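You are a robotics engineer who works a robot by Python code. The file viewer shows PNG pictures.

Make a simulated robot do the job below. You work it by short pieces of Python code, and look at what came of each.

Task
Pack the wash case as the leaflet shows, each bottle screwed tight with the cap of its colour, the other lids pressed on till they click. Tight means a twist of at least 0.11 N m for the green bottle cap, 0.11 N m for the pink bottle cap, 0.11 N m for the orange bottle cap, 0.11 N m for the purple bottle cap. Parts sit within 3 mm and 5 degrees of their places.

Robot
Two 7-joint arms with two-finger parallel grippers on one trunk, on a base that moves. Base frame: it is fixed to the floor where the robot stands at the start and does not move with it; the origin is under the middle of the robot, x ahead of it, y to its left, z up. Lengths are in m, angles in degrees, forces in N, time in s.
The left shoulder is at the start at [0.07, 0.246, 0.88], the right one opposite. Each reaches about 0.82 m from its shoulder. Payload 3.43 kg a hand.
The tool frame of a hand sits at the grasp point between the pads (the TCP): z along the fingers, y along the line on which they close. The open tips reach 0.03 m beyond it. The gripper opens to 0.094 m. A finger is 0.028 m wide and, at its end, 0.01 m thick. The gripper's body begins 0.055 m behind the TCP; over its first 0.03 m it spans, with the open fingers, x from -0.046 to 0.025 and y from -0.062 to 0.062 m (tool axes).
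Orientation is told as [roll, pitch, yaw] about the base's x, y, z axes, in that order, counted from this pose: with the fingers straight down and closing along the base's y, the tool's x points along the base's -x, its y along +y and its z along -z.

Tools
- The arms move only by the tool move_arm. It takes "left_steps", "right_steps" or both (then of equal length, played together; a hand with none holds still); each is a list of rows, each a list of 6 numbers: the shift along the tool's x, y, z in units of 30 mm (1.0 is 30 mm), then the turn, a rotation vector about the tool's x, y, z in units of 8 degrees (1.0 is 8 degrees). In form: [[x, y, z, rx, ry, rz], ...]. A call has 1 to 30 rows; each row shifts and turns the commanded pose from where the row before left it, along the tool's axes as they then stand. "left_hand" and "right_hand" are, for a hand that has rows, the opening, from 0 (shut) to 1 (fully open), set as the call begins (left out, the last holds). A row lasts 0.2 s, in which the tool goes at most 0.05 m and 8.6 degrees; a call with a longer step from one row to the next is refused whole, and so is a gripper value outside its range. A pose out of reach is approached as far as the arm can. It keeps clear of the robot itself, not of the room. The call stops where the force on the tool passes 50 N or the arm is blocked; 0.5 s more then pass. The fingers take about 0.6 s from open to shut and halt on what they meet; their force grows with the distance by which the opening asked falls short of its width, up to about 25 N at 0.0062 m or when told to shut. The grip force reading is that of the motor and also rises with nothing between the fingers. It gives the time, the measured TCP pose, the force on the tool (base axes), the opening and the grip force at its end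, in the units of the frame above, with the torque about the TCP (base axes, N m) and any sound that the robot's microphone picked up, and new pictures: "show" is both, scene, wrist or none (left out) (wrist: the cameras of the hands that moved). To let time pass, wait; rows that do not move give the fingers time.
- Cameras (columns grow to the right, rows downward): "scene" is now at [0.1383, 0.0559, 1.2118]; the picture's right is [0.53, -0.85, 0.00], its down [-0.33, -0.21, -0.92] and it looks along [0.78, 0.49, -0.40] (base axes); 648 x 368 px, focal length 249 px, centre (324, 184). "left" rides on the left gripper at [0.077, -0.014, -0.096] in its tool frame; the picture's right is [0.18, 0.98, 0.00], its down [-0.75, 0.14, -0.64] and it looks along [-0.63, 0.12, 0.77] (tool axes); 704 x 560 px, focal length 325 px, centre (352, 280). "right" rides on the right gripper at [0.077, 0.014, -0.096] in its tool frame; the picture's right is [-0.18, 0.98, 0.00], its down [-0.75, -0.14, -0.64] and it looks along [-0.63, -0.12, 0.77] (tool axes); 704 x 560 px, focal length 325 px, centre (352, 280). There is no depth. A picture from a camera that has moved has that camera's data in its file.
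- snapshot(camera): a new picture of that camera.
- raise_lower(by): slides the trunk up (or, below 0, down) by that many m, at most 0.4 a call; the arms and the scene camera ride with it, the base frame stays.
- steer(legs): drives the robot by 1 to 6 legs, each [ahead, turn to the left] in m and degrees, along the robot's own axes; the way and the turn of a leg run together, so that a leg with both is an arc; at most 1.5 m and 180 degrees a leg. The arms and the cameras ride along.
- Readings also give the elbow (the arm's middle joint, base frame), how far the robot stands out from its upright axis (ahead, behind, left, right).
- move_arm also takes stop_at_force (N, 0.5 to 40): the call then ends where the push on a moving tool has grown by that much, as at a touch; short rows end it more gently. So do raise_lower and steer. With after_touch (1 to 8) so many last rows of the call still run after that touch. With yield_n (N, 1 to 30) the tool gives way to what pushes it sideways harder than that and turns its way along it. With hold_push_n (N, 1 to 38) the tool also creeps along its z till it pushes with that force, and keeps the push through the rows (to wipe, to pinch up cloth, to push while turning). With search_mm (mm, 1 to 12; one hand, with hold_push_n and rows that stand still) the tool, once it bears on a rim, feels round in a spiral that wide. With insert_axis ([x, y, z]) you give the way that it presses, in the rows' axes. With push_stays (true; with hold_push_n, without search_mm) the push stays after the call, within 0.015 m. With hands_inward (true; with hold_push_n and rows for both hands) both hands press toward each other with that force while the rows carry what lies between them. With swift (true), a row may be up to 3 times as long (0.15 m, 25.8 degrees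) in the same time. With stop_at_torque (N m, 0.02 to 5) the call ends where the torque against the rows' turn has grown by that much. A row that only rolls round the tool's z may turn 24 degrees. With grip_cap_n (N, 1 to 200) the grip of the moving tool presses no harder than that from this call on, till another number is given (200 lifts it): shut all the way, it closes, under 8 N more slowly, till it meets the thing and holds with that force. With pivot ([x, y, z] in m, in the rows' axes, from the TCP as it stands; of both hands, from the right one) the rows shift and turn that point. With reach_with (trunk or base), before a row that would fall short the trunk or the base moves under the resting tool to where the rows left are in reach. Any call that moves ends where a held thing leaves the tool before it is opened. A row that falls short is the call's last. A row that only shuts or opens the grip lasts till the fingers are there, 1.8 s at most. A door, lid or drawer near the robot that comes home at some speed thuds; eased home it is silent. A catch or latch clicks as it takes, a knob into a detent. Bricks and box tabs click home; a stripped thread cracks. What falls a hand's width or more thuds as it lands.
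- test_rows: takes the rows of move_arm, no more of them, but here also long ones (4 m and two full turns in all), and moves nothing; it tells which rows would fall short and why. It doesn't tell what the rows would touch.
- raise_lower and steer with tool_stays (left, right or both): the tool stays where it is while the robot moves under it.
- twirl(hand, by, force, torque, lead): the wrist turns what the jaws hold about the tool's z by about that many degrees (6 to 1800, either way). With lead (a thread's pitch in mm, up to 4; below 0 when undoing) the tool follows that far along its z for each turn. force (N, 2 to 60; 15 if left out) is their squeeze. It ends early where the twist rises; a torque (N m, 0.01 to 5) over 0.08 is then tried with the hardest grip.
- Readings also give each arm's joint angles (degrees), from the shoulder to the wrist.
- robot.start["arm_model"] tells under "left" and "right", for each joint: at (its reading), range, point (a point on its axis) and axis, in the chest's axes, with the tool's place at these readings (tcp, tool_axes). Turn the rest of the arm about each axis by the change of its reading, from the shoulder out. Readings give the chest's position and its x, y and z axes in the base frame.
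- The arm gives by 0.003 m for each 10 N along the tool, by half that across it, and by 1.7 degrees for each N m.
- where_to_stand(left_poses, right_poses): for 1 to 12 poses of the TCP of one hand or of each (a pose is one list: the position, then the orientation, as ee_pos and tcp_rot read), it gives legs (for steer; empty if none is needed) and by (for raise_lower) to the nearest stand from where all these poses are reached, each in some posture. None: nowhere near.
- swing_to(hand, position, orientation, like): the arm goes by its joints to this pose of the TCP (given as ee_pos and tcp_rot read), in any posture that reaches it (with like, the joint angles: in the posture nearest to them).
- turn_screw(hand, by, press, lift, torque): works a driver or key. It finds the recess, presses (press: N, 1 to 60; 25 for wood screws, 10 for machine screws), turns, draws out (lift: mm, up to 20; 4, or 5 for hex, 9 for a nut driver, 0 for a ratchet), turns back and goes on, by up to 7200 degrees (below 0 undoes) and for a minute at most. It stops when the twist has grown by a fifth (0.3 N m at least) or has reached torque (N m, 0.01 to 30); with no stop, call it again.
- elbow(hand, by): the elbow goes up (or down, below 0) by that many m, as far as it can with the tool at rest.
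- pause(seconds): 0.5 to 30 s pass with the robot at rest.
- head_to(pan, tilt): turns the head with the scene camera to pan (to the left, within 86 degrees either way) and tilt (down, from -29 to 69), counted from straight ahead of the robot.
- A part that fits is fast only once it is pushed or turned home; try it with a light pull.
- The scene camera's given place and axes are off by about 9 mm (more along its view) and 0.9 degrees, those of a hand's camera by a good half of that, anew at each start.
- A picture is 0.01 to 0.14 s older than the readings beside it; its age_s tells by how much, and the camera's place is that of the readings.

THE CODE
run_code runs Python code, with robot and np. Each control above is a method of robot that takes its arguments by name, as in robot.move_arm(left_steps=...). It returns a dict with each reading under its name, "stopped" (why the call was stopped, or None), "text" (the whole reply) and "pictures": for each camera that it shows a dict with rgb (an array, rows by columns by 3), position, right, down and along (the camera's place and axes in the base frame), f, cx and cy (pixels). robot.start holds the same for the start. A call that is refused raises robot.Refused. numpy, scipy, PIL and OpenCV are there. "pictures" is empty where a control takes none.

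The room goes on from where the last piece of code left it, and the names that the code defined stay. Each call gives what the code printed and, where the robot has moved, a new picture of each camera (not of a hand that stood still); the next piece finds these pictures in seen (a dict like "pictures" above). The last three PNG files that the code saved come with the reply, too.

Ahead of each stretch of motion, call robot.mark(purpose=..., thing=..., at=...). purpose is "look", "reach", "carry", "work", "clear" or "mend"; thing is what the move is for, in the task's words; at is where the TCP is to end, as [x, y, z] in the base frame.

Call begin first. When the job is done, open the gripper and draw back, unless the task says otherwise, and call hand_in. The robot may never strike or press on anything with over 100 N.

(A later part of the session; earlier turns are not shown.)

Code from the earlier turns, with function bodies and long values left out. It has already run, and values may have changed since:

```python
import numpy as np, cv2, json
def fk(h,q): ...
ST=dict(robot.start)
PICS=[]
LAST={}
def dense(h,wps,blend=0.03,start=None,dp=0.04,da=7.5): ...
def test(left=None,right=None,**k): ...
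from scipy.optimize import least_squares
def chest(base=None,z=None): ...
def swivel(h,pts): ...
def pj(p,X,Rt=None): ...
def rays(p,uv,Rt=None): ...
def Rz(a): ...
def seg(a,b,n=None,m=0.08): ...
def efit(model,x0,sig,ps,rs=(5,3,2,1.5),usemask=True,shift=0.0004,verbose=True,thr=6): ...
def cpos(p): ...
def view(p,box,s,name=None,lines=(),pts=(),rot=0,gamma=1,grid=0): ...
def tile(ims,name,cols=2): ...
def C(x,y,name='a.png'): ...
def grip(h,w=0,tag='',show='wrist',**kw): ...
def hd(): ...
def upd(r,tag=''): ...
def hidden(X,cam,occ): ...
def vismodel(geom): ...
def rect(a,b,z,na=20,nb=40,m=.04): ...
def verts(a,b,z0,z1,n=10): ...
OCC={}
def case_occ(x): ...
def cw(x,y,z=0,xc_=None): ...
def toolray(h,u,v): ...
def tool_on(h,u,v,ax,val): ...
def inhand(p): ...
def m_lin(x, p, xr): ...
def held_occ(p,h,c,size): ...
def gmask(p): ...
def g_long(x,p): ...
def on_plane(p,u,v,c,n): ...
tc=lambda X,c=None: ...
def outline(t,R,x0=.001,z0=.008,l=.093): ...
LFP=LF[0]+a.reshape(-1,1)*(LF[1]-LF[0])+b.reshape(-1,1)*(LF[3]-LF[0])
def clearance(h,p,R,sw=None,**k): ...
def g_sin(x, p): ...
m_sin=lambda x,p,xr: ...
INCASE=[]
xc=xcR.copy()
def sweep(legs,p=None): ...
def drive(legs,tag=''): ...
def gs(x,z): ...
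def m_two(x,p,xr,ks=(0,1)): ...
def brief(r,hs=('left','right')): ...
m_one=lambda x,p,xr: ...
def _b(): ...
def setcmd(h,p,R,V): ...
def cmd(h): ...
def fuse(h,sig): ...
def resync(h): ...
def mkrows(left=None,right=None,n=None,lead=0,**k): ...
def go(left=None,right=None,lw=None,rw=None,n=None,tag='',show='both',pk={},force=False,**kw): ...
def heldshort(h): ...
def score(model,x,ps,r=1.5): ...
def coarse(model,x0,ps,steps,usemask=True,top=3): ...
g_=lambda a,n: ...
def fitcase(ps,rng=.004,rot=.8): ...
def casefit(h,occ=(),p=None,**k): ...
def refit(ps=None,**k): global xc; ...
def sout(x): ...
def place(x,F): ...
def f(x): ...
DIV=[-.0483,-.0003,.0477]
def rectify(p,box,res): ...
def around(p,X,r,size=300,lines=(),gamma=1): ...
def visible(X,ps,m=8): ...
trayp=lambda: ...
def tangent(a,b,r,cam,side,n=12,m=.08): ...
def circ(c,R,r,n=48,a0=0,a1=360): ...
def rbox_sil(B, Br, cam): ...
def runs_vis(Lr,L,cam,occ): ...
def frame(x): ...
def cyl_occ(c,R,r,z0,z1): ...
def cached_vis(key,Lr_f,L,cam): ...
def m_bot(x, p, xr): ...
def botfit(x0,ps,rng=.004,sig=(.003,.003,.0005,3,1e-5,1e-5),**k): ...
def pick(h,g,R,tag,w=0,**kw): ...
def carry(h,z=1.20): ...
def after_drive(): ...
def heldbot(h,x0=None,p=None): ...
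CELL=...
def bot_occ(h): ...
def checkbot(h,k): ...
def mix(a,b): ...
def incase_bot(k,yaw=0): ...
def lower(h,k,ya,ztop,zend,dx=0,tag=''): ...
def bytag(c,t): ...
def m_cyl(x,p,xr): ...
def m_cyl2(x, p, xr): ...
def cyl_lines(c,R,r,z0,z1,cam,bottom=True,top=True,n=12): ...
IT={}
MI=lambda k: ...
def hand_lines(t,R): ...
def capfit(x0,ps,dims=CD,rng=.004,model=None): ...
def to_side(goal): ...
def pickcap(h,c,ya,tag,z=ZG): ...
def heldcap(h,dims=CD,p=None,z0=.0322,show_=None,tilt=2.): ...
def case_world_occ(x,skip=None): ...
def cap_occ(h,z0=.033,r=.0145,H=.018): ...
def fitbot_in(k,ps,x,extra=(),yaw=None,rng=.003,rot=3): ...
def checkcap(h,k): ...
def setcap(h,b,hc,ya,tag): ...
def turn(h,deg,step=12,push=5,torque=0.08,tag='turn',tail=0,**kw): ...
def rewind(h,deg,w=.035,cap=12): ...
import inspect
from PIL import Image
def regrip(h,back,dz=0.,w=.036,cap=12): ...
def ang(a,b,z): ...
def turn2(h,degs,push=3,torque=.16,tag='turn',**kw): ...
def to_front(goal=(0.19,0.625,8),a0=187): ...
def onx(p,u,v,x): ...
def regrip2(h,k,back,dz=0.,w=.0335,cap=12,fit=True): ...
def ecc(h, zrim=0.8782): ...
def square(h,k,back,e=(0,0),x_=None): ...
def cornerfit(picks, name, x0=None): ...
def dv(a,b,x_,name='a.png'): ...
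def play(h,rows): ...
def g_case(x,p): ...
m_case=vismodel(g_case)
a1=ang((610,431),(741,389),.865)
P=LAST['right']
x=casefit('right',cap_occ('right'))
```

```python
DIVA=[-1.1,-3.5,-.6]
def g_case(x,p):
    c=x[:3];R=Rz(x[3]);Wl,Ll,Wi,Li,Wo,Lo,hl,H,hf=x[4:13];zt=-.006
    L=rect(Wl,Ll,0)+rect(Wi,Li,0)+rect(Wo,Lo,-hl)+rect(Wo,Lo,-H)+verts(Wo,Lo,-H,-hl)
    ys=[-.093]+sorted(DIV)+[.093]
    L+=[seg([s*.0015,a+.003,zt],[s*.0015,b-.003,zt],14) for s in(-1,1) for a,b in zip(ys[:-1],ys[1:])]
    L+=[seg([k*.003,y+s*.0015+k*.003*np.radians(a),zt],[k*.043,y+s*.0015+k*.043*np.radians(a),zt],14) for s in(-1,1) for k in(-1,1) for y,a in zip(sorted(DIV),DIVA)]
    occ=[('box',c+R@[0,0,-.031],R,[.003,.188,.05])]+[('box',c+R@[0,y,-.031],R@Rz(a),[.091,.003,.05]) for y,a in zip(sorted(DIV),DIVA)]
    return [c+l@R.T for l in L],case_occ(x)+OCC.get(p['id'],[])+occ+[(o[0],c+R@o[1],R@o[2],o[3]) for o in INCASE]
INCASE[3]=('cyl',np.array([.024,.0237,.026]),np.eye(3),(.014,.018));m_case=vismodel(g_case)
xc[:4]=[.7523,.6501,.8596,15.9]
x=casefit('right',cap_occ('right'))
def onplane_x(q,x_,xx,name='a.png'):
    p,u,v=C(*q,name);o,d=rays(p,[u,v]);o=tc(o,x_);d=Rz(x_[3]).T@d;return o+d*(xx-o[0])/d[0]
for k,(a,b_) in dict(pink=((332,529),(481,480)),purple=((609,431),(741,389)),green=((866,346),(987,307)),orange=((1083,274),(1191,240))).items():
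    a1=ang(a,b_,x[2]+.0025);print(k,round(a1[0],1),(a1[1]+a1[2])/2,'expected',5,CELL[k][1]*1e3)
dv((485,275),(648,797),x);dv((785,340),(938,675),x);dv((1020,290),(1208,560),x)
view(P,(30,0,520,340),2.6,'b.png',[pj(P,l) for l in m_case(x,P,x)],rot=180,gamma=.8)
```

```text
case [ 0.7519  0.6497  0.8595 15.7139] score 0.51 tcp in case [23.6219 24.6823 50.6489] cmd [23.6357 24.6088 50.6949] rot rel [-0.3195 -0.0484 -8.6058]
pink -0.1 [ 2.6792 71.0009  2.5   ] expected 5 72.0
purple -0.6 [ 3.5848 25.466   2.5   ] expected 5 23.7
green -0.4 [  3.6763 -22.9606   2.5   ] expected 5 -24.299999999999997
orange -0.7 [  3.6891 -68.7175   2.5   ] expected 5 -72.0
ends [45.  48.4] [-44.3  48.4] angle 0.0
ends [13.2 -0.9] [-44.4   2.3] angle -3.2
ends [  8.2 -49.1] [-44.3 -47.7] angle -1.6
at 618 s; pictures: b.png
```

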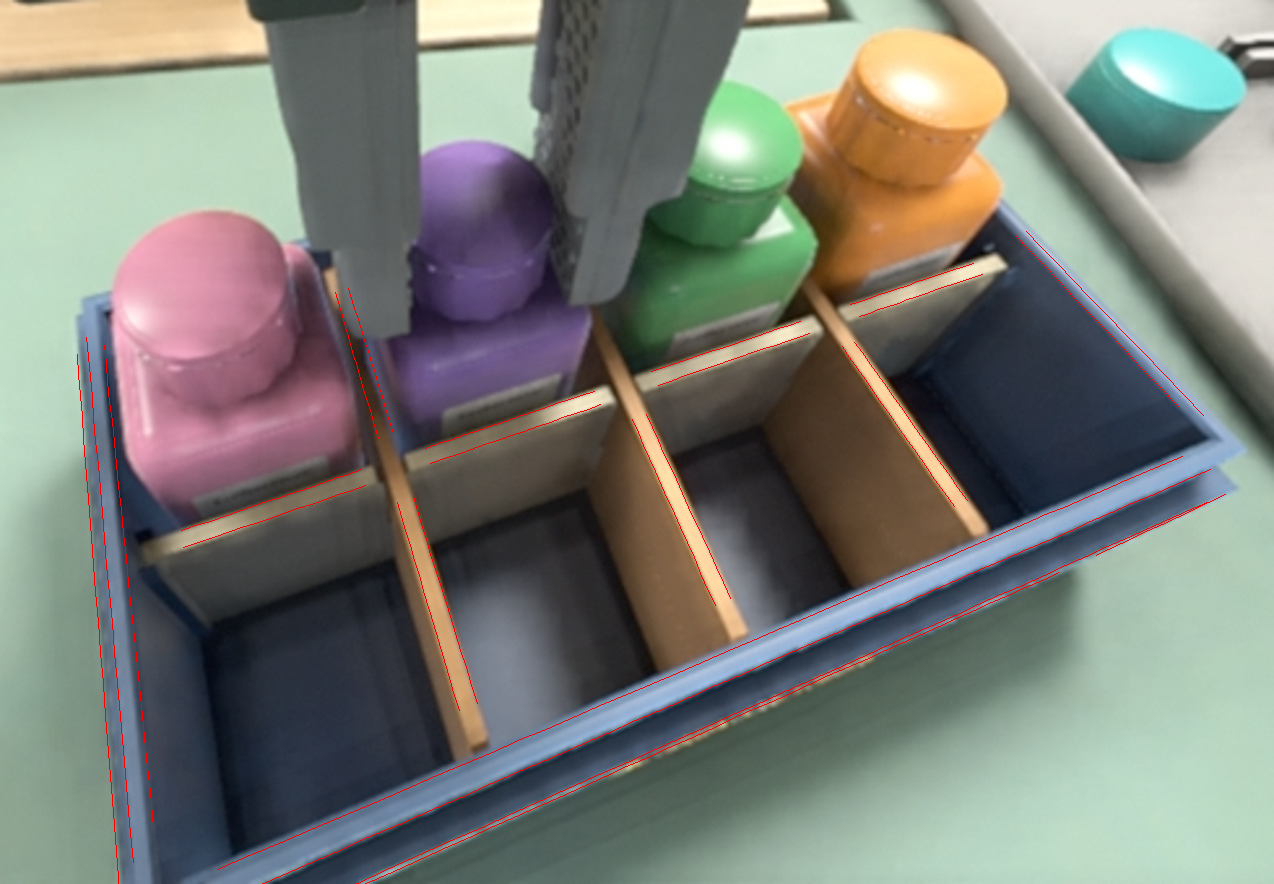

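```python
ims=[]
for k in('teal','tube','red','yellow'):
    X=IT[k][:3]+[0,0,.04];ps=visible(X,[p for p in PICS if p['cam']!='scene' and p['id']>=100]);out=[];seen_=[]
    for p in ps:
        d=cpos(p)-X;d/=np.linalg.norm(d)
        if all(d@s<.93 for s in seen_): seen_.append(d);out.append(p)
    for p in out[:5]:
        d=cpos(p)-X;print(k,p['id'],p['cam'],p.get('tag'),'az',round(np.degrees(np.arctan2(d[1],d[0]))),'el',round(np.degrees(np.arcsin(d[2]/np.linalg.norm(d)))),'dist',round(np.linalg.norm(d),2))
    ims+=[around(p,X,.055,260) for p in out[:5]]+[Image.new('RGB',(260,260))]*(5-len(out[:5]))
tile(ims,'a.png',5)
for hd_ in(22,30,38):
    base=(.183,.6387,hd_)
    for k,z,ya in(('teal',.897,175),('teal',.897,-5),('tube',.885,16)):
        print(hd_,k,ya,[clearance('right',np.r_[IT[k][:2],z],[0,0,ya],sw=sw,base=base)[i] for sw in(20,45,60) for i in(0,4)])
print(swivel('right',fk('right',np.array([91,-6,71,46,-48,-92,-127.]))[2]),swivel('right',fk('right',np.array([93,-10,57,44,-39,-83,-33.]))[2]))
```

```text
teal 131 left gripgreen az -118 el 63 dist 0.16
teal 135 right griporange az -31 el 39 dist 0.23
teal 209 right turn az 93 el 20 dist 0.48
teal 136 right carryorange az -9 el 61 dist 0.52
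teal 221 right clearorange az 138 el 45 dist 0.6
tube 131 left gripgreen az -99 el 45 dist 0.2
tube 135 right griporange az -45 el 32 dist 0.28
tube 209 right turn az 91 el 24 dist 0.41
tube 158 left stand az -23 el 59 dist 0.52
tube 107 left carrypink az -131 el 63 dist 0.51
red 165 left grippinkcap az -9 el 77 dist 0.09
red 173 right griporangecap az -134 el 35 dist 0.16
red 234 right gripcaps az -50 el 33 dist 0.17
red 103 right atpink az -172 el 48 dist 0.2
red 238 left liftcaps az -129 el 57 dist 0.5
yellow 234 right gripcaps az 43 el 31 dist 0.18
yellow 135 right griporange az -133 el 51 dist 0.19
yellow 225 right stand az -35 el 59 dist 0.49
yellow 224 left stand az 179 el 71 dist 0.44
yellow 168 right stand az -73 el 84 dist 0.46
22 teal 175 [np.float64(0.071), np.float64(0.03), np.float64(0.057), np.float64(0.0), np.float64(0.045), np.float64(0.0)]
22 teal -5 [np.float64(0.072), np.float64(0.0), np.float64(0.057), np.float64(0.0), np.float64(0.045), np.float64(0.0)]
22 tube 16 [np.float64(0.084), np.float64(0.0), np.float64(0.064), np.float64(0.0), np.float64(0.047), np.float64(0.0)]
30 teal 175 [np.float64(0.081), np.float64(0.3), np.float64(0.067), np.float64(0.0), np.float64(0.052), np.float64(0.0)]
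30 teal -5 [np.float64(0.085), np.float64(0.0), np.float64(0.067), np.float64(0.0), np.float64(0.052), np.float64(0.0)]
30 tube 16 [np.float64(0.093), np.float64(0.0), np.float64(0.071), np.float64(0.0), np.float64(0.052), np.float64(0.0)]
38 teal 175 [np.float64(0.084), np.float64(0.58), np.float64(0.073), np.float64(0.12), np.float64(0.067), np.float64(0.75)]
38 teal -5 [np.float64(0.091), np.float64(0.0), np.float64(0.073), np.float64(0.12), np.float64(0.067), np.float64(0.75)]
38 tube 16 [np.float64(0.099), np.float64(0.0), np.float64(0.081), np.float64(0.26), np.float64(0.079), np.float64(0.97)]
72.13948373780588 57.72222808411682
at 618 s; pictures: a.png
```

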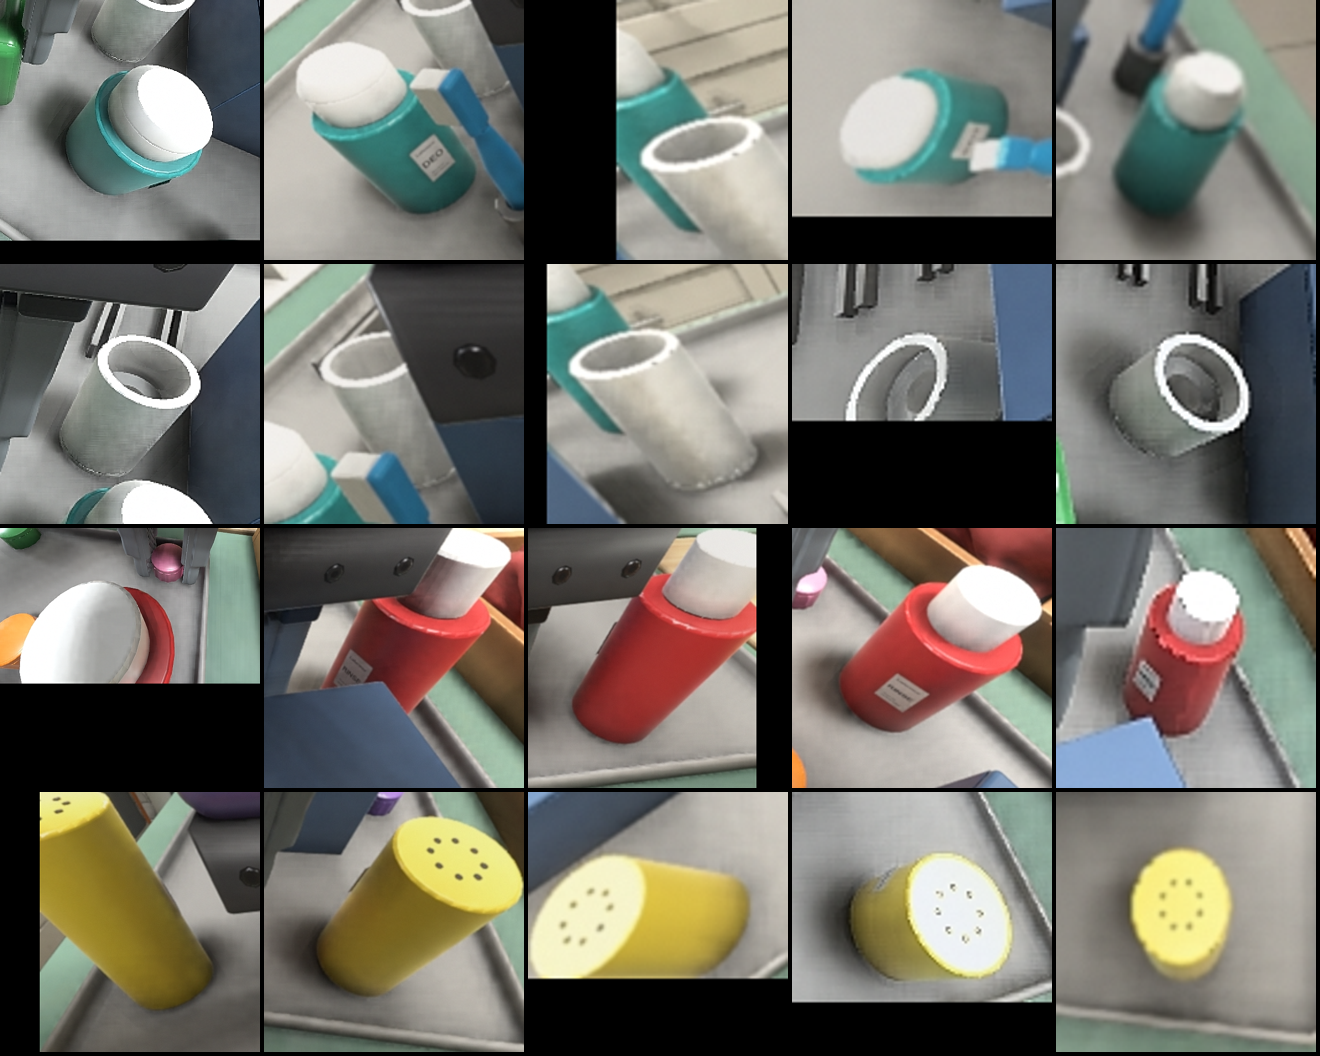

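```python
print([(p['id'],p['cam'][0],p.get('tag')) for p in PICS[95:160] if p['cam']!='scene'])
X=IT['teal'][:3]+[0,0,.065]
ims=[around(PICS[i],X,.03,430,[pj(PICS[i],l) for l in m_cyl2(IT['teal'],PICS[i],IT['teal'])],gamma=1.8) for i in(131,135)]+[around(PICS[221],X,.03,430,gamma=1.5)]
X=IT['tube'][:3]+[0,0,.045]
ims+=[around(PICS[i],X,.035,430,gamma=1.2) for i in(131,224,238)]
tile(ims,'a.png',3)
P=bytag('right','stand');P=P[-1] if isinstance(P,list) else P
view(P,(0,0,460,200),2.8,'b.png',rot=180)
```

```text
[(97, 'l', 'prepurple'), (98, 'l', 'grippurple'), (99, 'l', 'carrypurple'), (102, 'r', 'prepink'), (103, 'r', 'atpink'), (104, 'r', 'grippink'), (106, 'r', 'carrypink'), (107, 'l', 'carrypink'), (110, 'l', 'stand'), (111, 'r', 'stand'), (114, 'r', 'hoverpink'), (116, 'r', 'inspink'), (118, 'r', 'hoverpurple'), (119, 'l', 'hoverpurple'), (121, 'l', 'inspurple'), (122, 'l', 'after'), (123, 'r', 'after'), (126, 'l', 'stand'), (127, 'r', 'stand'), (130, 'l', 'pregreen'), (131, 'l', 'gripgreen'), (133, 'r', 'preorange'), (134, 'l', 'preorange'), (135, 'r', 'griporange'), (136, 'r', 'carryorange'), (139, 'l', 'stand'), (140, 'r', 'stand'), (143, 'r', 'hoverorange'), (145, 'r', 'insorange'), (147, 'l', 'stand'), (148, 'r', 'stand'), (151, 'l', 'hovergreen'), (153, 'l', 'insgreen'), (154, 'l', 'after'), (155, 'r', 'after'), (158, 'l', 'stand'), (159, 'r', 'stand')]
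at 618 s; pictures: a.png, b.png
```

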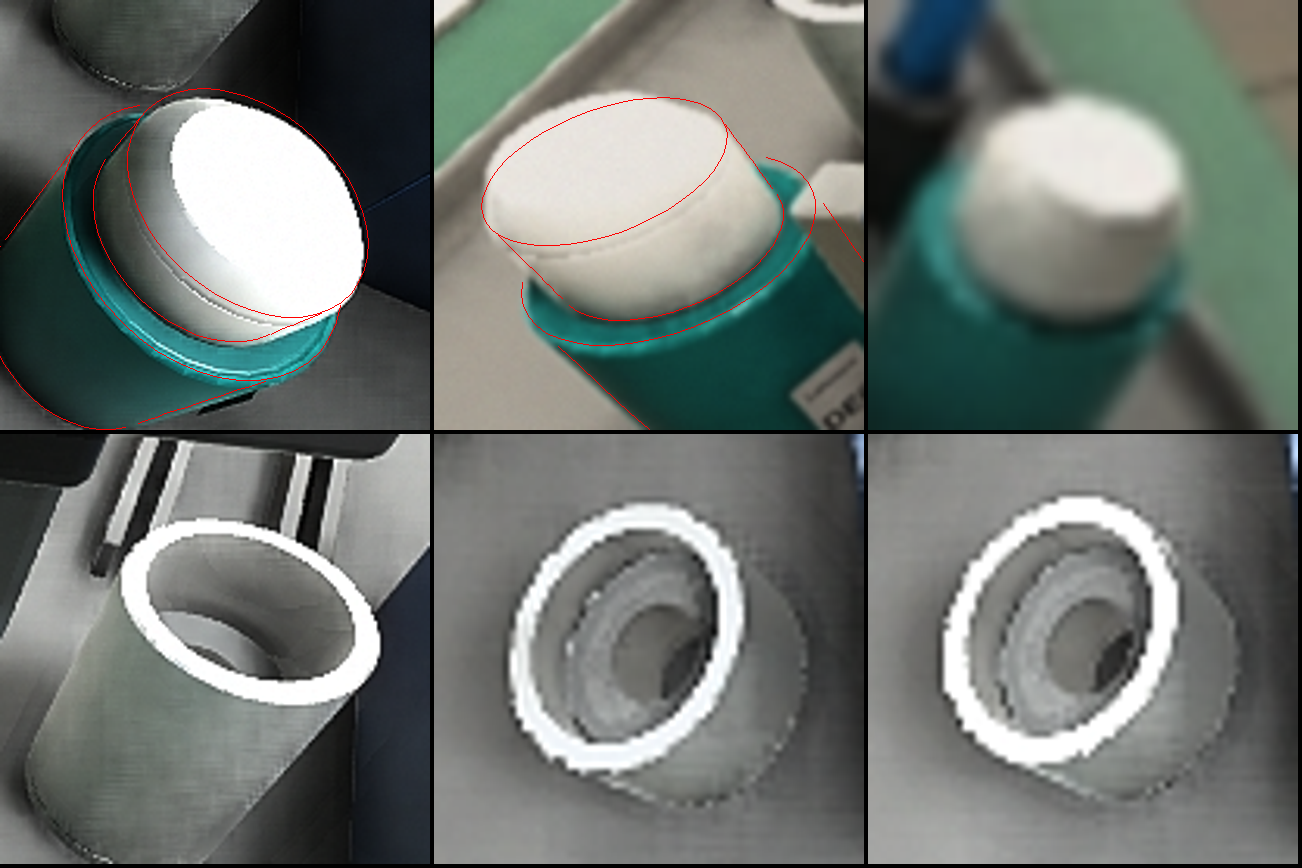

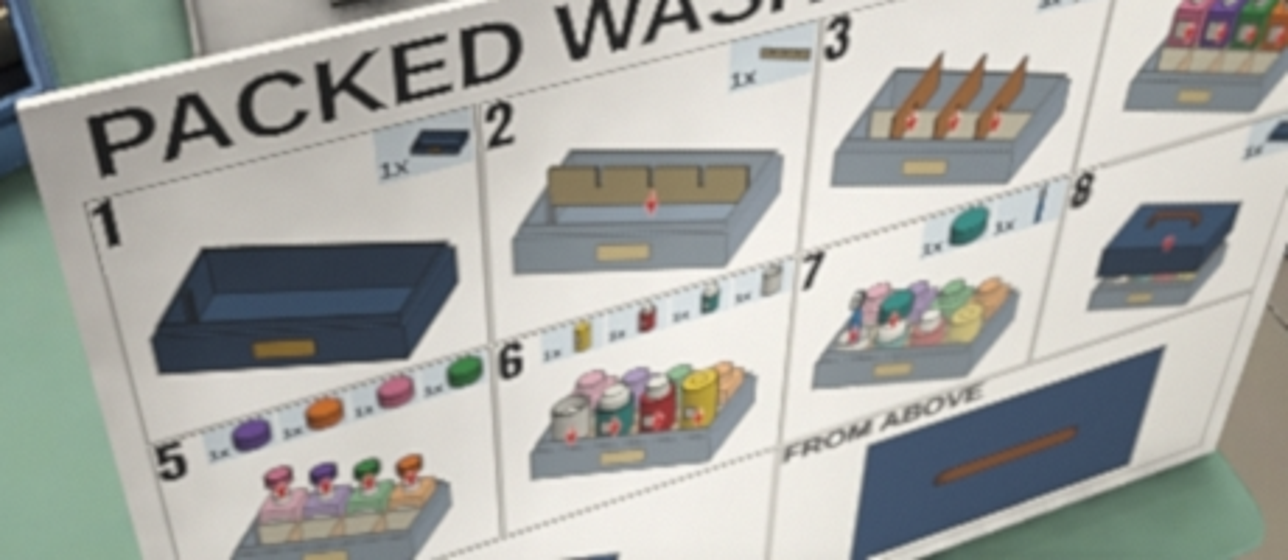

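```python
ims=[]
for h,ids in(('left',(98,99,107,110,119)),('right',(104,106,111,114))):
    for i in ids:
        print(i,PICS[i].get('tag'),end=' ');heldbot(h,p=PICS[i]);ims.append(view(PICS[i],(280,110,420,300),1.8,None,rot=180,gamma=.8))
tile(ims,'b.png',5)
X=IT['teal'][:3]+[0,0,.03]
tile([around(PICS[i],X,.04,640,[pj(PICS[i],l) for l in m_cyl2(IT['teal'],PICS[i],IT['teal'])],gamma=.8) for i in(135,131)],'a.png')
```

```text
98 grippurple left in hand [ -0.0001  -0.0008   0.0861  89.3999 180.6274  -0.6637] score 0.52
99 carrypurple left in hand [ -0.0007   0.0008   0.088   90.5855 179.7776  -0.132 ] score 0.51
107 carrypink left in hand [ -0.001    0.0007   0.0895  90.3403 180.2137   0.5693] score 0.49
110 stand left in hand [ -0.0003   0.0002   0.0868  90.3174 180.072   -0.2904] score 0.55
119 hoverpurple left in hand [  0.0002  -0.0003   0.0919  90.1869 180.4089  -0.0042] score 0.57
104 grippink right in hand [ -0.0012   0.0007   0.0892  89.7403 179.7046  -0.2547] score 0.44
106 carrypink right in hand [ -0.0008  -0.0003   0.0877  89.8961 180.408   -0.6232] score 0.46
111 stand right in hand [ -0.0009   0.0002   0.0925  90.1115 179.9202  -0.2767] score 0.48
114 hoverpink right in hand [  0.0004   0.0008   0.0905  90.3302 179.8161  -0.0181] score 0.45
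at 618 s; pictures: b.png, a.png
```

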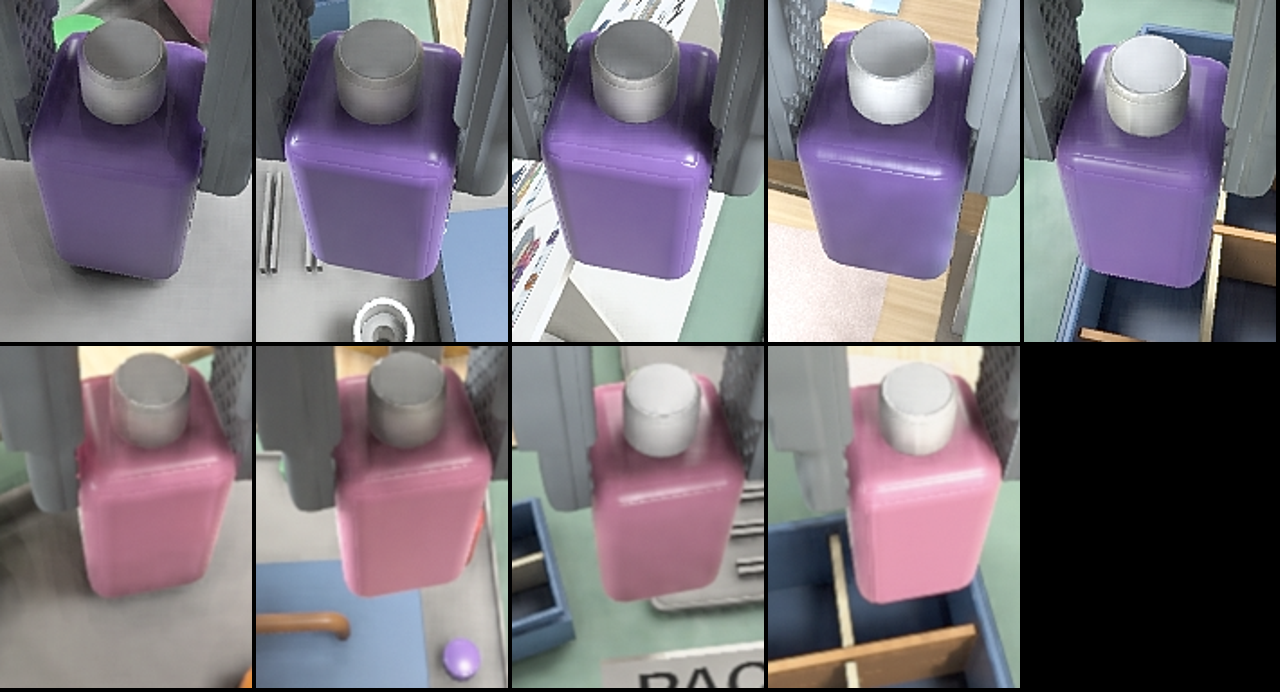

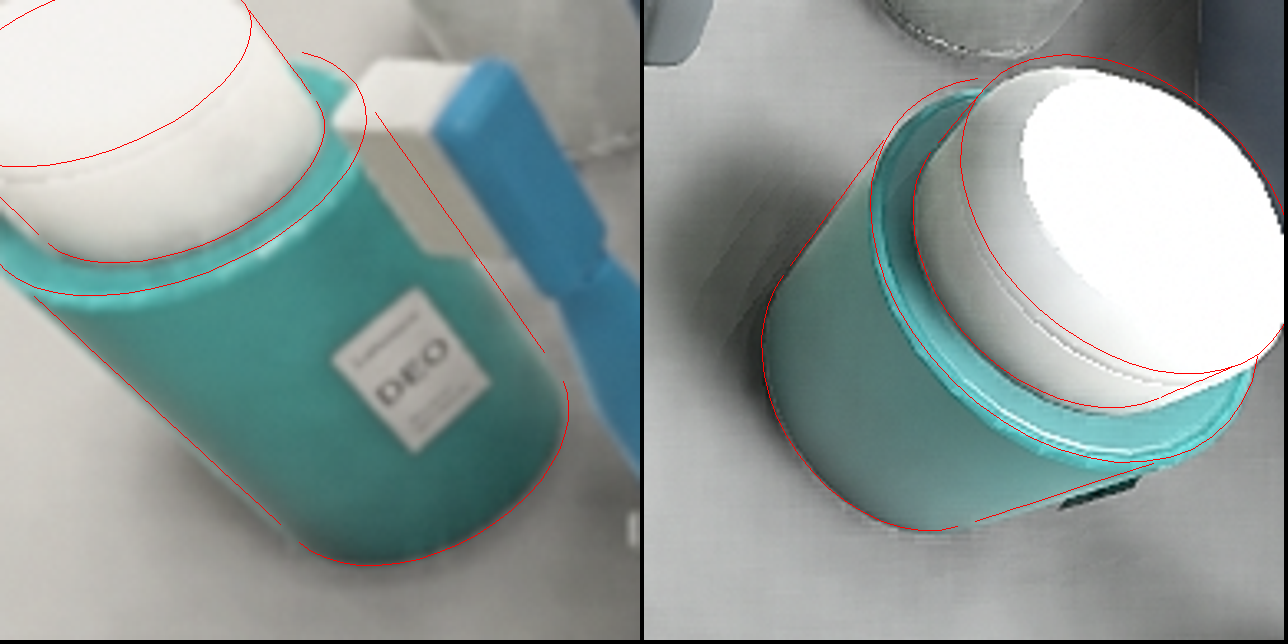

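```python
def labelfit(c,picks,name='a.png',phi0=0,r=.0195,free=False,Q=None):
    # picks: top-left, top-right, bottom-right, bottom-left as seen from outside (None if hidden)
    def pts(v):
        n=np.array([np.cos(np.radians(v[0])),np.sin(np.radians(v[0])),0]);u=np.array([-n[1],n[0],0]);o=np.r_[c[:3]]+n*r+np.r_[v[4:6],0]
        return [o+u*s*v[1]/2+[0,0,z] for s,z in((-1,v[2]),(1,v[2]),(1,v[3]),(-1,v[3]))]
    def f(v): return np.concatenate([pj(C(*q,name)[0],X)-np.array(C(*q,name)[1:]) for X,q in zip(pts(v),picks) if q is not None]+[v[4:6]/(.0007 if free else 1e-5)*.3,[(v[1]-.0155)/.005]])
    s=least_squares(f,[phi0,.015,.04,.02,0,0],x_scale=[1,.001,.001,.001,.001,.001]);print('label phi',round(s.x[0],1),'w,z1,z0,dx,dy',np.round(s.x[1:]*1e3,1),'res',np.round(s.fun,1));return s.x
for fr in(False,True): lt=labelfit(IT['teal'],[(332,357),(415,287),(490,385),(415,452)],free=fr)
```

```text
label phi -18.4 w,z1,z0,dx,dy [11.8 41.5 21.1 -0.  -0. ] res [ 0.2  0.1 -0.2 -0.1 -0.1  0.  -0.   0.1 -0.  -0.  -0.7]
label phi -17.7 w,z1,z0,dx,dy [11.9 41.4 20.9 -0.2 -0.2] res [ 0.1 -0.  -0.1 -0.1 -0.   0.1 -0.1 -0.  -0.1 -0.1 -0.7]
at 618 s; pictures: none, as the robot has not moved
```

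```python
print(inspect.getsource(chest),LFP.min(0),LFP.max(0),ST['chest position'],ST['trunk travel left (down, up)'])
for z in(1.208,1.25):
  for hd_ in(28,34):
    base=(.183,.6387,hd_)
    for k,zz,ya in(('teal',.897,140),('teal',.96,140),('tube',.882,16)):
        print(z,hd_,k,ya,[tuple(clearance('right',np.r_[IT[k][:2],zz],[0,0,ya],sw=sw,base=base,z=z)[i] for i in(0,1,4)) for sw in(30,60,75)],clearance('right',np.r_[IT[k][:2],zz],[0,0,ya],sw=60,base=base,z=z)[3])
```

```text
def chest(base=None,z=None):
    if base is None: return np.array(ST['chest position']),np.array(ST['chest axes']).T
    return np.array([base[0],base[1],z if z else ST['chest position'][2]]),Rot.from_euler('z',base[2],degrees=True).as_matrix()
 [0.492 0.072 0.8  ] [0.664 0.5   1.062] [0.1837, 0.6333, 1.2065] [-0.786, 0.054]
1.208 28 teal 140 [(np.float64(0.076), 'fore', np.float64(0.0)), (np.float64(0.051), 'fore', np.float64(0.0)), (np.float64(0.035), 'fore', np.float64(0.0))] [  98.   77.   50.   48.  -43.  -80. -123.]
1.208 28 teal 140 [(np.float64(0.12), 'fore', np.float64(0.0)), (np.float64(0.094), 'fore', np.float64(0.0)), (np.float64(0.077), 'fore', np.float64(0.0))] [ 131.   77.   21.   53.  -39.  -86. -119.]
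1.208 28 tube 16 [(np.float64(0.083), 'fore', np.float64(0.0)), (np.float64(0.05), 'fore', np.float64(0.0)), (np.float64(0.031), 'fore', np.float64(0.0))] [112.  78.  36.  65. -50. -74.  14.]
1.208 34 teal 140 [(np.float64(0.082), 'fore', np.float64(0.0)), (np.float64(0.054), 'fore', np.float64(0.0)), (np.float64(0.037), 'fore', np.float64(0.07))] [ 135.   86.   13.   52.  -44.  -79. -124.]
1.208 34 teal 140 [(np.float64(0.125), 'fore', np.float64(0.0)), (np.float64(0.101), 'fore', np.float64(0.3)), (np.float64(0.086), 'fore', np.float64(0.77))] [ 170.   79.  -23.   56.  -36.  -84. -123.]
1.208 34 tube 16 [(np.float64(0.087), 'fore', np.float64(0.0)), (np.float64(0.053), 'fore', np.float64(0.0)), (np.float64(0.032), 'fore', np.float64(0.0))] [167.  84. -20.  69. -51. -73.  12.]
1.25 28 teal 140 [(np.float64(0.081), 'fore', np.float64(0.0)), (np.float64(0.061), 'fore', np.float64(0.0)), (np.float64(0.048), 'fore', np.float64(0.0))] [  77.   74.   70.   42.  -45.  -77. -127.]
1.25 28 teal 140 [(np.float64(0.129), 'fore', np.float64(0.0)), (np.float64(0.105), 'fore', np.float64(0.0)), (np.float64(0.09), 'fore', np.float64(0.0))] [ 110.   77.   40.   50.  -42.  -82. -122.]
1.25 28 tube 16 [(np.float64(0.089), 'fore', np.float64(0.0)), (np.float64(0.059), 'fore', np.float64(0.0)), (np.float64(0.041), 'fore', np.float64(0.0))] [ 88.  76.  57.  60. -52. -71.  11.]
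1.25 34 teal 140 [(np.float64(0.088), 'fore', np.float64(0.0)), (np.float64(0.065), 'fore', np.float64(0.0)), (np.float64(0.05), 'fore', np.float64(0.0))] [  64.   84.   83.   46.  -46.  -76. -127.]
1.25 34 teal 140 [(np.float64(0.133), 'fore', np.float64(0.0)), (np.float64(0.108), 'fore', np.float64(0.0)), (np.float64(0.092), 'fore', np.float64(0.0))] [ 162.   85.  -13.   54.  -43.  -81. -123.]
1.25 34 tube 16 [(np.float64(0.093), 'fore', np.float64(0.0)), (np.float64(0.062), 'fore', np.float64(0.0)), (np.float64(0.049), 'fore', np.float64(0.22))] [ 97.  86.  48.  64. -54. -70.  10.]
at 618 s; pictures: none, as the robot has not moved
```

```python
robot.mark(purpose='clear',thing='purple bottle cap',at=[0.768,0.680,0.951])
grip('right',.0335,'openpurple',show='none',grip_cap_n=200)
r=upd(robot.raise_lower(by=.04),'raise');brief(r)
robot.mark(purpose='reach',thing='teal roll-on',at=[0.8795,0.1915,0.96])
r=upd(robot.steer(legs=[[0,25.5]],tool_stays='right'),'turnleft');brief(r)
resync('left');resync('right');after_drive();print(r['chest position'])
x=casefit('right',[])
```

```text
t 618.6 stopped:  base [0.1829, 0.6387, -0.2]
  right [0.7679, 0.6796, 0.9104] [0.2, -0.1, 7.2] F [0.5, 0.0, 0.4] M [0.02, -0.01, 0.01] w 0.0337 g 0.1 elb [0.5278, 0.4836, 1.2292] q [100, -16, 37, 44, -17, -74, 56]
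  extra {'right_mean force': [0.09, 0.19, 0.16]}
t 619.8 stopped:  base [0.1829, 0.6387, -0.2]
  left [0.6333, 0.8588, 1.2083] [-0.2, 0.1, 0.0] F [-0.6, -0.1, 0.5] M [0.0, -0.01, 0.02] w 0.035 g 0.2 elb [0.334, 0.9507, 1.5165] q [170, 16, 13, 110, 2, -76, 40]
  right [0.7682, 0.6818, 0.9481] [0.2, -0.1, 7.2] F [-0.4, 0.0, -0.3] M [0.02, -0.02, 0.0] w 0.0337 g 0.2 elb [0.5294, 0.4858, 1.27] q [100, -16, 38, 44, -18, -74, 56]
t 624.4 stopped:  base [0.1845, 0.631, 25.1]
  left [0.4944, 1.0292, 1.2087] [-0.4, 0.1, 25.4] F [0.6, -0.3, -0.4] M [0.0, 0.0, 0.0] w 0.035 g 0.1 elb [0.1834, 0.9858, 1.5169] q [170, 16, 13, 110, 2, -76, 40]
  right [0.7681, 0.6784, 0.9485] [0.3, -0.2, 7.3] F [-0.5, -0.1, -0.1] M [-0.02, 0.02, 0.02] w 0.0337 g 0.1 elb [0.6144, 0.4881, 1.3689] q [121, 16, 22, 88, -28, -50, 61]
[0.1838, 0.6339, 1.2466]
case [ 0.7519  0.6498  0.8586 15.5982] score 0.54 tcp in case [22.926  23.1039 90.6938] cmd [22.9645 23.1114 90.6122] rot rel [ 0.26   -0.2066 -8.3949]
at 624 s; pictures: scene, right, left
```

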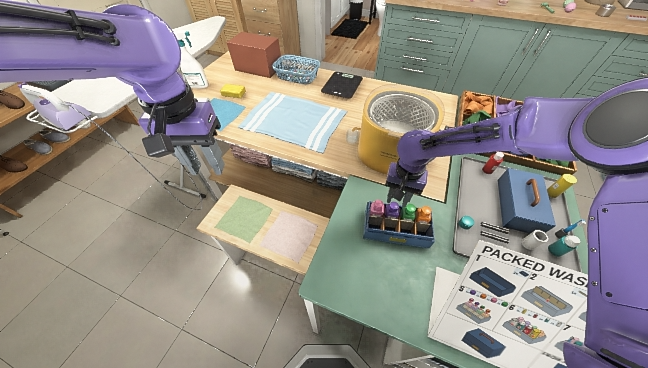

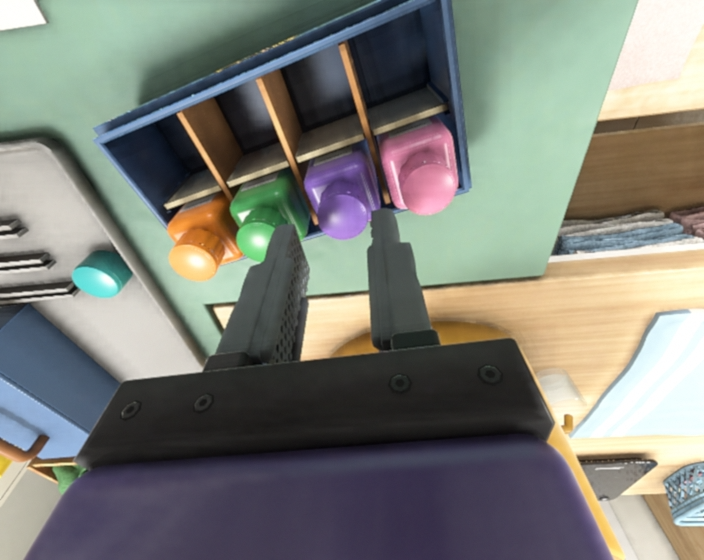

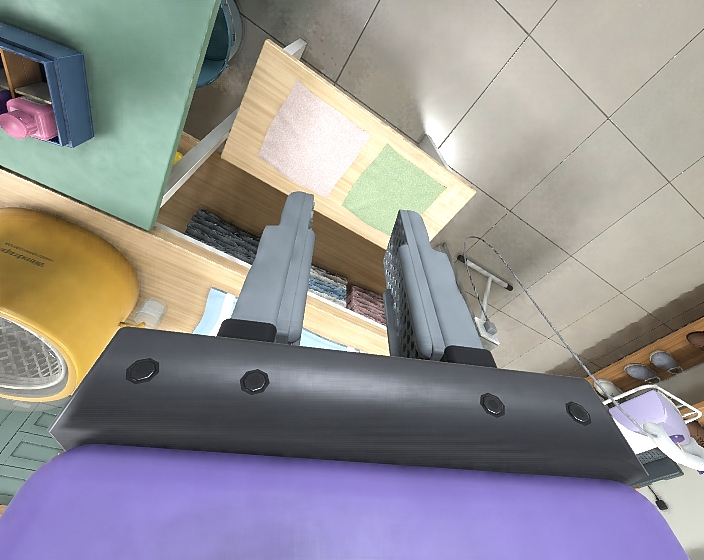

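```python
X=np.array([.945,.175,.87]);ps=visible(X,[p for p in PICS if p['cam']!='scene' and p['id']>=90]);out=[];seen_=[]
for p in ps:
    d=cpos(p)-X;d/=np.linalg.norm(d)
    if all(d@s<.95 for s in seen_): seen_.append(d);out.append(p)
ims=[]
for p in out[:6]:
    d=cpos(p)-X;print(p['id'],p['cam'],p.get('tag'),'az',round(np.degrees(np.arctan2(d[1],d[0]))),'el',round(np.degrees(np.arcsin(d[2]/np.linalg.norm(d)))),'dist',round(np.linalg.norm(d),2))
    ims.append(around(p,X,.065,430,[pj(p,seg([.945,.175,z],[.945,.175,z+.01],3)) for z in(.81,.83,.85,.87,.89,.91)]))
tile(ims,'a.png',3)
def pathclear(h,wps,sws=(25,70),**pk):
    X,sl,L,_=dense(h,wps,start=cmd(h),**pk);o=[]
    for i in range(0,801,100): o.append(min(clearance(h,X[i],sl(L*i/800).as_matrix(),sw=s)[:2] for s in sws))
    print([(float(a),b) for a,b in o])
g=np.r_[IT['teal'][:2],.945]
Rr=[(np.r_[.82,.60,1.01],[0,0,25]),(np.r_[.865,.40,1.02],[0,0,70]),(g+[0,.02,.05],[0,0,125]),(g,[0,0,138])]
pathclear('right',Rr);test(right=Rr+[(g-[0,0,.048],)]);
```

```text
135 right griporange az -41 el 46 dist 0.17
93 left side az -178 el 78 dist 0.4
167 left stand az -139 el 60 dist 0.46
136 right carryorange az -8 el 67 dist 0.47
272 right turn az 103 el 13 dist 0.62
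90 right grid az 138 el 39 dist 0.64
[(0.107, 'fore'), (0.088, 'cam'), (0.094, 'cam'), (0.123, 'cam'), (0.142, 'hand'), (0.137, 'hand'), (0.131, 'fore'), (0.122, 'fore'), (0.083, 'fore')]
every row is in reach
at 624 s; pictures: scene, a.png
```

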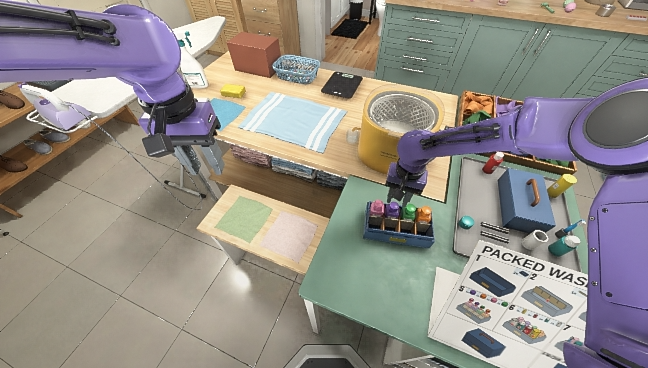

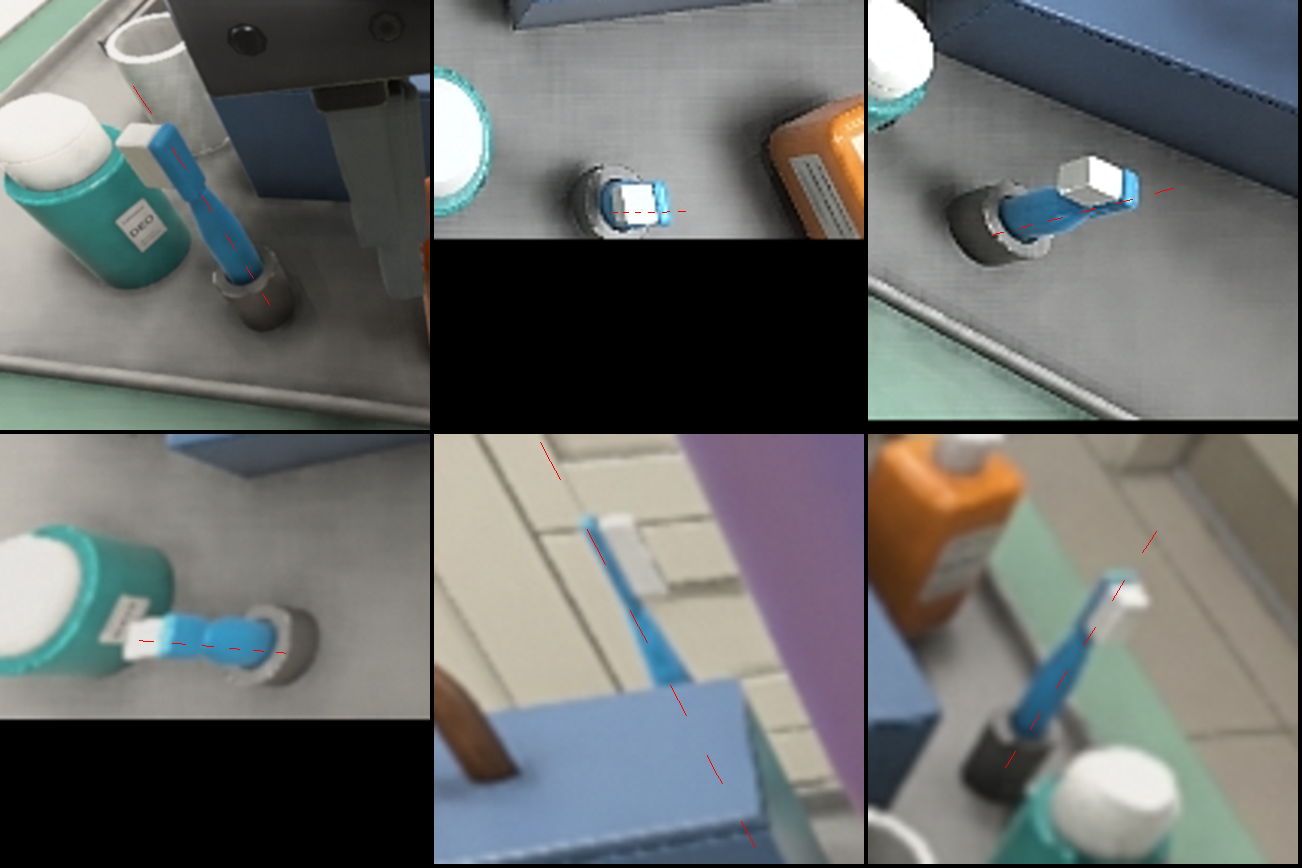

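```python
robot.mark(purpose='reach',thing='teal roll-on',at=g.tolist())
r=go(right=Rr,rw=.046,tag='preteal')
P=LAST['right'];OCC[P['id']]=[]
TD=[.0193,.0595,.0148,.012]
ct=capfit(IT['teal'],[P],dims=TD,model=m_cyl2)
around(P,ct[:3]+[0,0,.045],.06,900,[pj(P,l) for l in m_cyl2(ct,P,ct)],gamma=1.1).save('a.png');tile([around(P,ct[:3]+[0,0,.045],.06,900,[pj(P,l) for l in m_cyl2(ct,P,ct)],gamma=1.1)],'a.png')
```

```text
t 629.0 stopped:  base [0.1845, 0.631, 25.1]
  right [0.8794, 0.1914, 0.9459] [-0.1, -0.2, 138.2] F [0.7, 1.1, -0.1] M [-0.02, -0.03, -0.01] w 0.046 g 0.1 elb [0.5743, 0.25, 1.2558] q [107, 69, 34, 48, -34, -78, -123]
cyl [0.8795 0.191  0.8086] score 0.55
at 629 s; pictures: scene, right, a.png
```

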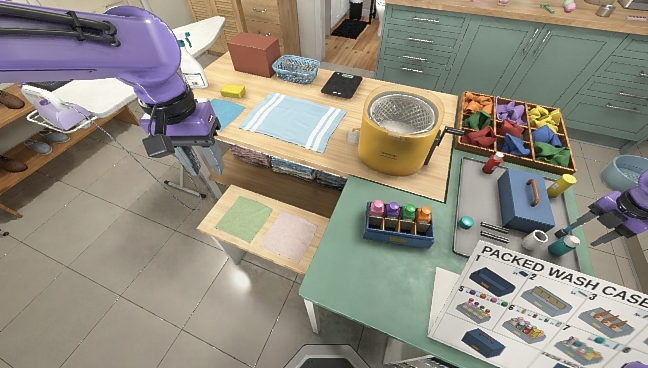

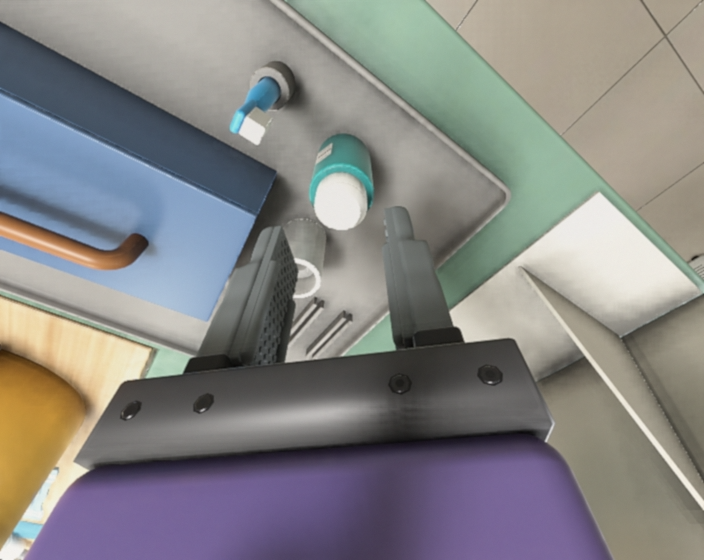

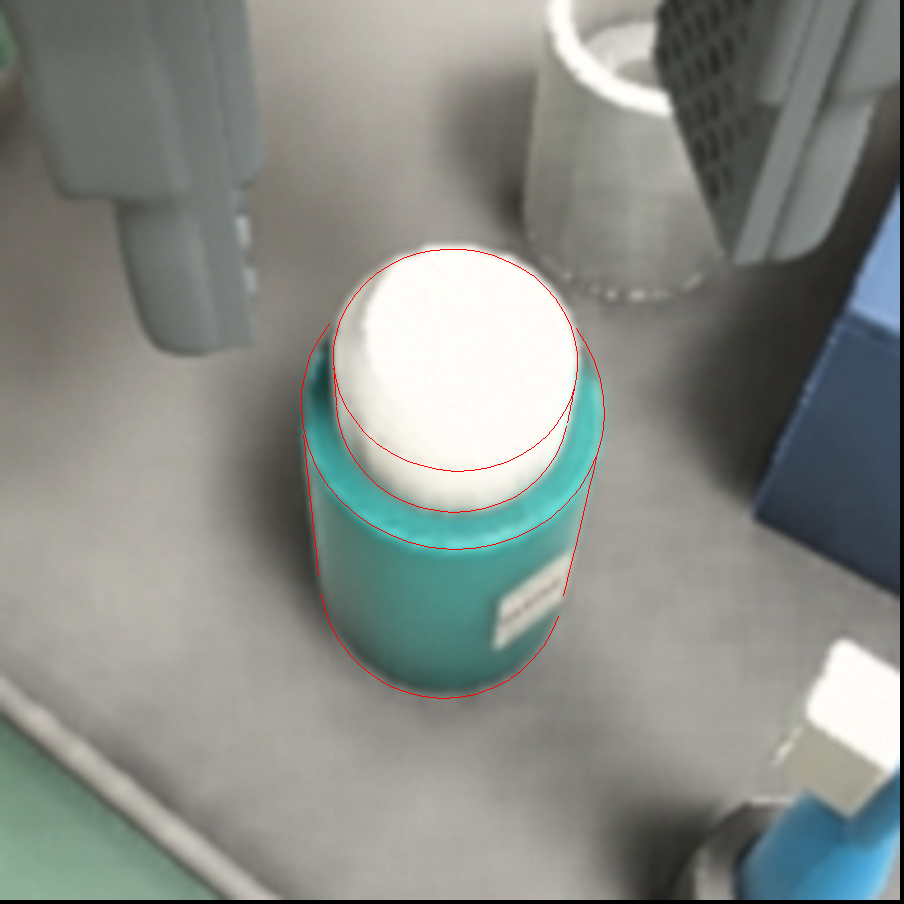

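```python
lt=labelfit(ct,[(502,598),(572,553),(562,607),(495,650)]);lt=labelfit(ct,[(502,598),(572,553),(562,607),(495,650)],free=True)
print([ (i,PICS[i]['base']) for i in(131,135)])
for i in(131,135): OCC[i]=[]
x0=np.r_[ct[:2],.8055,0,0,0,.0193,.061,.0148,.012]
c2=efit(m_cyl2,x0,[.002,.002,.0007,1e-5,1e-5,1e-5,.0005,.002,.0005,.003],[P,PICS[135],PICS[131]],rs=(3,2,1.5),shift=.0008,verbose=False);print(c2)
tile([around(p,c2[:3]+[0,0,.035],.045,640,[pj(p,l) for l in m_cyl2(c2,p,c2)],gamma=1.) for p in(P,PICS[135])],'b.png')
```

```text
label phi -17.5 w,z1,z0,dx,dy [11.2 41.8 21.4  0.   0. ] res [-0.1 -0.5  0.2  0.5  0.8  0.5  0.1 -0.3  0.   0.  -0.9]
label phi -20.4 w,z1,z0,dx,dy [11.2 43.4 23.2  0.7  0.5] res [-0.1 -0.1 -0.3  0.1  0.3  0.1  0.1 -0.   0.3  0.2 -0.9]
[(131, [0.9915, -0.236, 96.5]), (135, [0.9915, -0.236, 96.5])]
[ 0.8794  0.1916  0.8059 -0.      0.      0.      0.0195  0.0585  0.015   0.0142]
at 629 s; pictures: b.png
```

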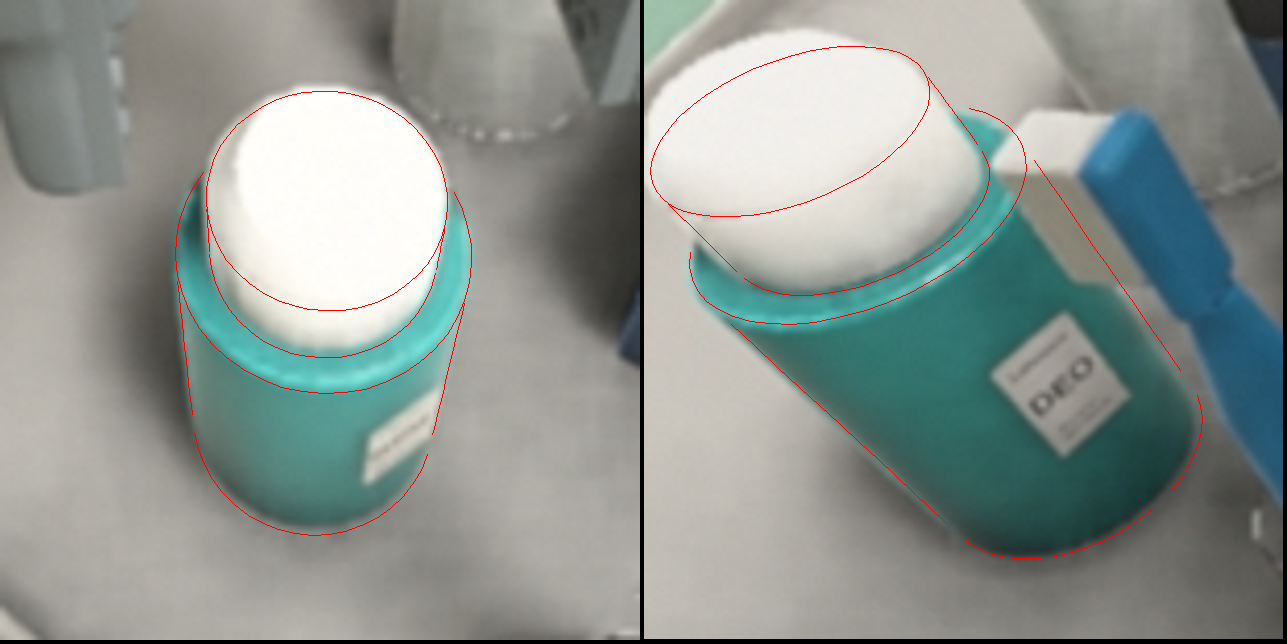

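```python
G=np.r_[.8795,.1914,.8968]
robot.mark(purpose='reach',thing='teal roll-on',at=G.tolist())
r=go(right=[(G,[0,0,138])],tag='atteal',show='wrist',pk=dict(dp=.008),stop_at_force=5);assert not r['stopped']
print('leaflet',clearance('right',G,[0,0,138])[:3])
r=grip('right',0,'gripteal')
TD=list(c2[6:])
def heldcyl(h,model,dims,z0,p=None,tilt=1.5,zr=.006):
    Q=inhand(p or LAST[h]);x0=np.r_[0,0,z0,0,180,0,dims]
    x=coarse(model,x0,[Q],{0:g_(.003,13),1:g_(.001,5),2:g_(zr,13)},usemask=False)
    x=efit(model,x,[.002,.0005,.003,1e-5,tilt,tilt]+[1e-6]*len(dims),[Q],rs=(2.5,2,1.5),shift=1e-6,usemask=False,verbose=False);print(h,'in hand',x[:6],'score',round(score(model,x,[Q]),2))
    return x,view(Q,(270,110,430,300),4,None,[pj(Q,l) for l in model(x,Q,x)],rot=180,gamma=.9)
ht,im=heldcyl('right',m_cyl2,TD,.091);tile([im],'a.png')
```

```text
t 631.5 stopped:  base [0.1845, 0.631, 25.1]
  right [0.8803, 0.1917, 0.8983] [0.0, -0.1, 138.0] F [0.3, 0.1, 0.1] M [-0.04, -0.04, 0.0] w 0.046 g 0.1 elb [0.5878, 0.2708, 1.2336] q [94, 65, 36, 42, -27, -72, -129]
leaflet (np.float64(0.072), 'fore', 41)
t 632.4 stopped:  base [0.1845, 0.631, 25.1]
  right [0.8805, 0.1921, 0.8981] [-0.1, -0.2, 138.0] F [-1.0, 0.0, -0.1] M [0.02, 0.01, 0.03] w 0.0288 g 25.3 elb [0.5878, 0.2714, 1.2332] q [94, 65, 36, 42, -27, -72, -129]
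  extra {'right_mean force': [0.02, 0.12, 0.2]}
right in hand [  0.0004   0.0015   0.0903  -0.     178.6819  -0.0919] score 0.31
at 632 s; pictures: scene, right, a.png
```

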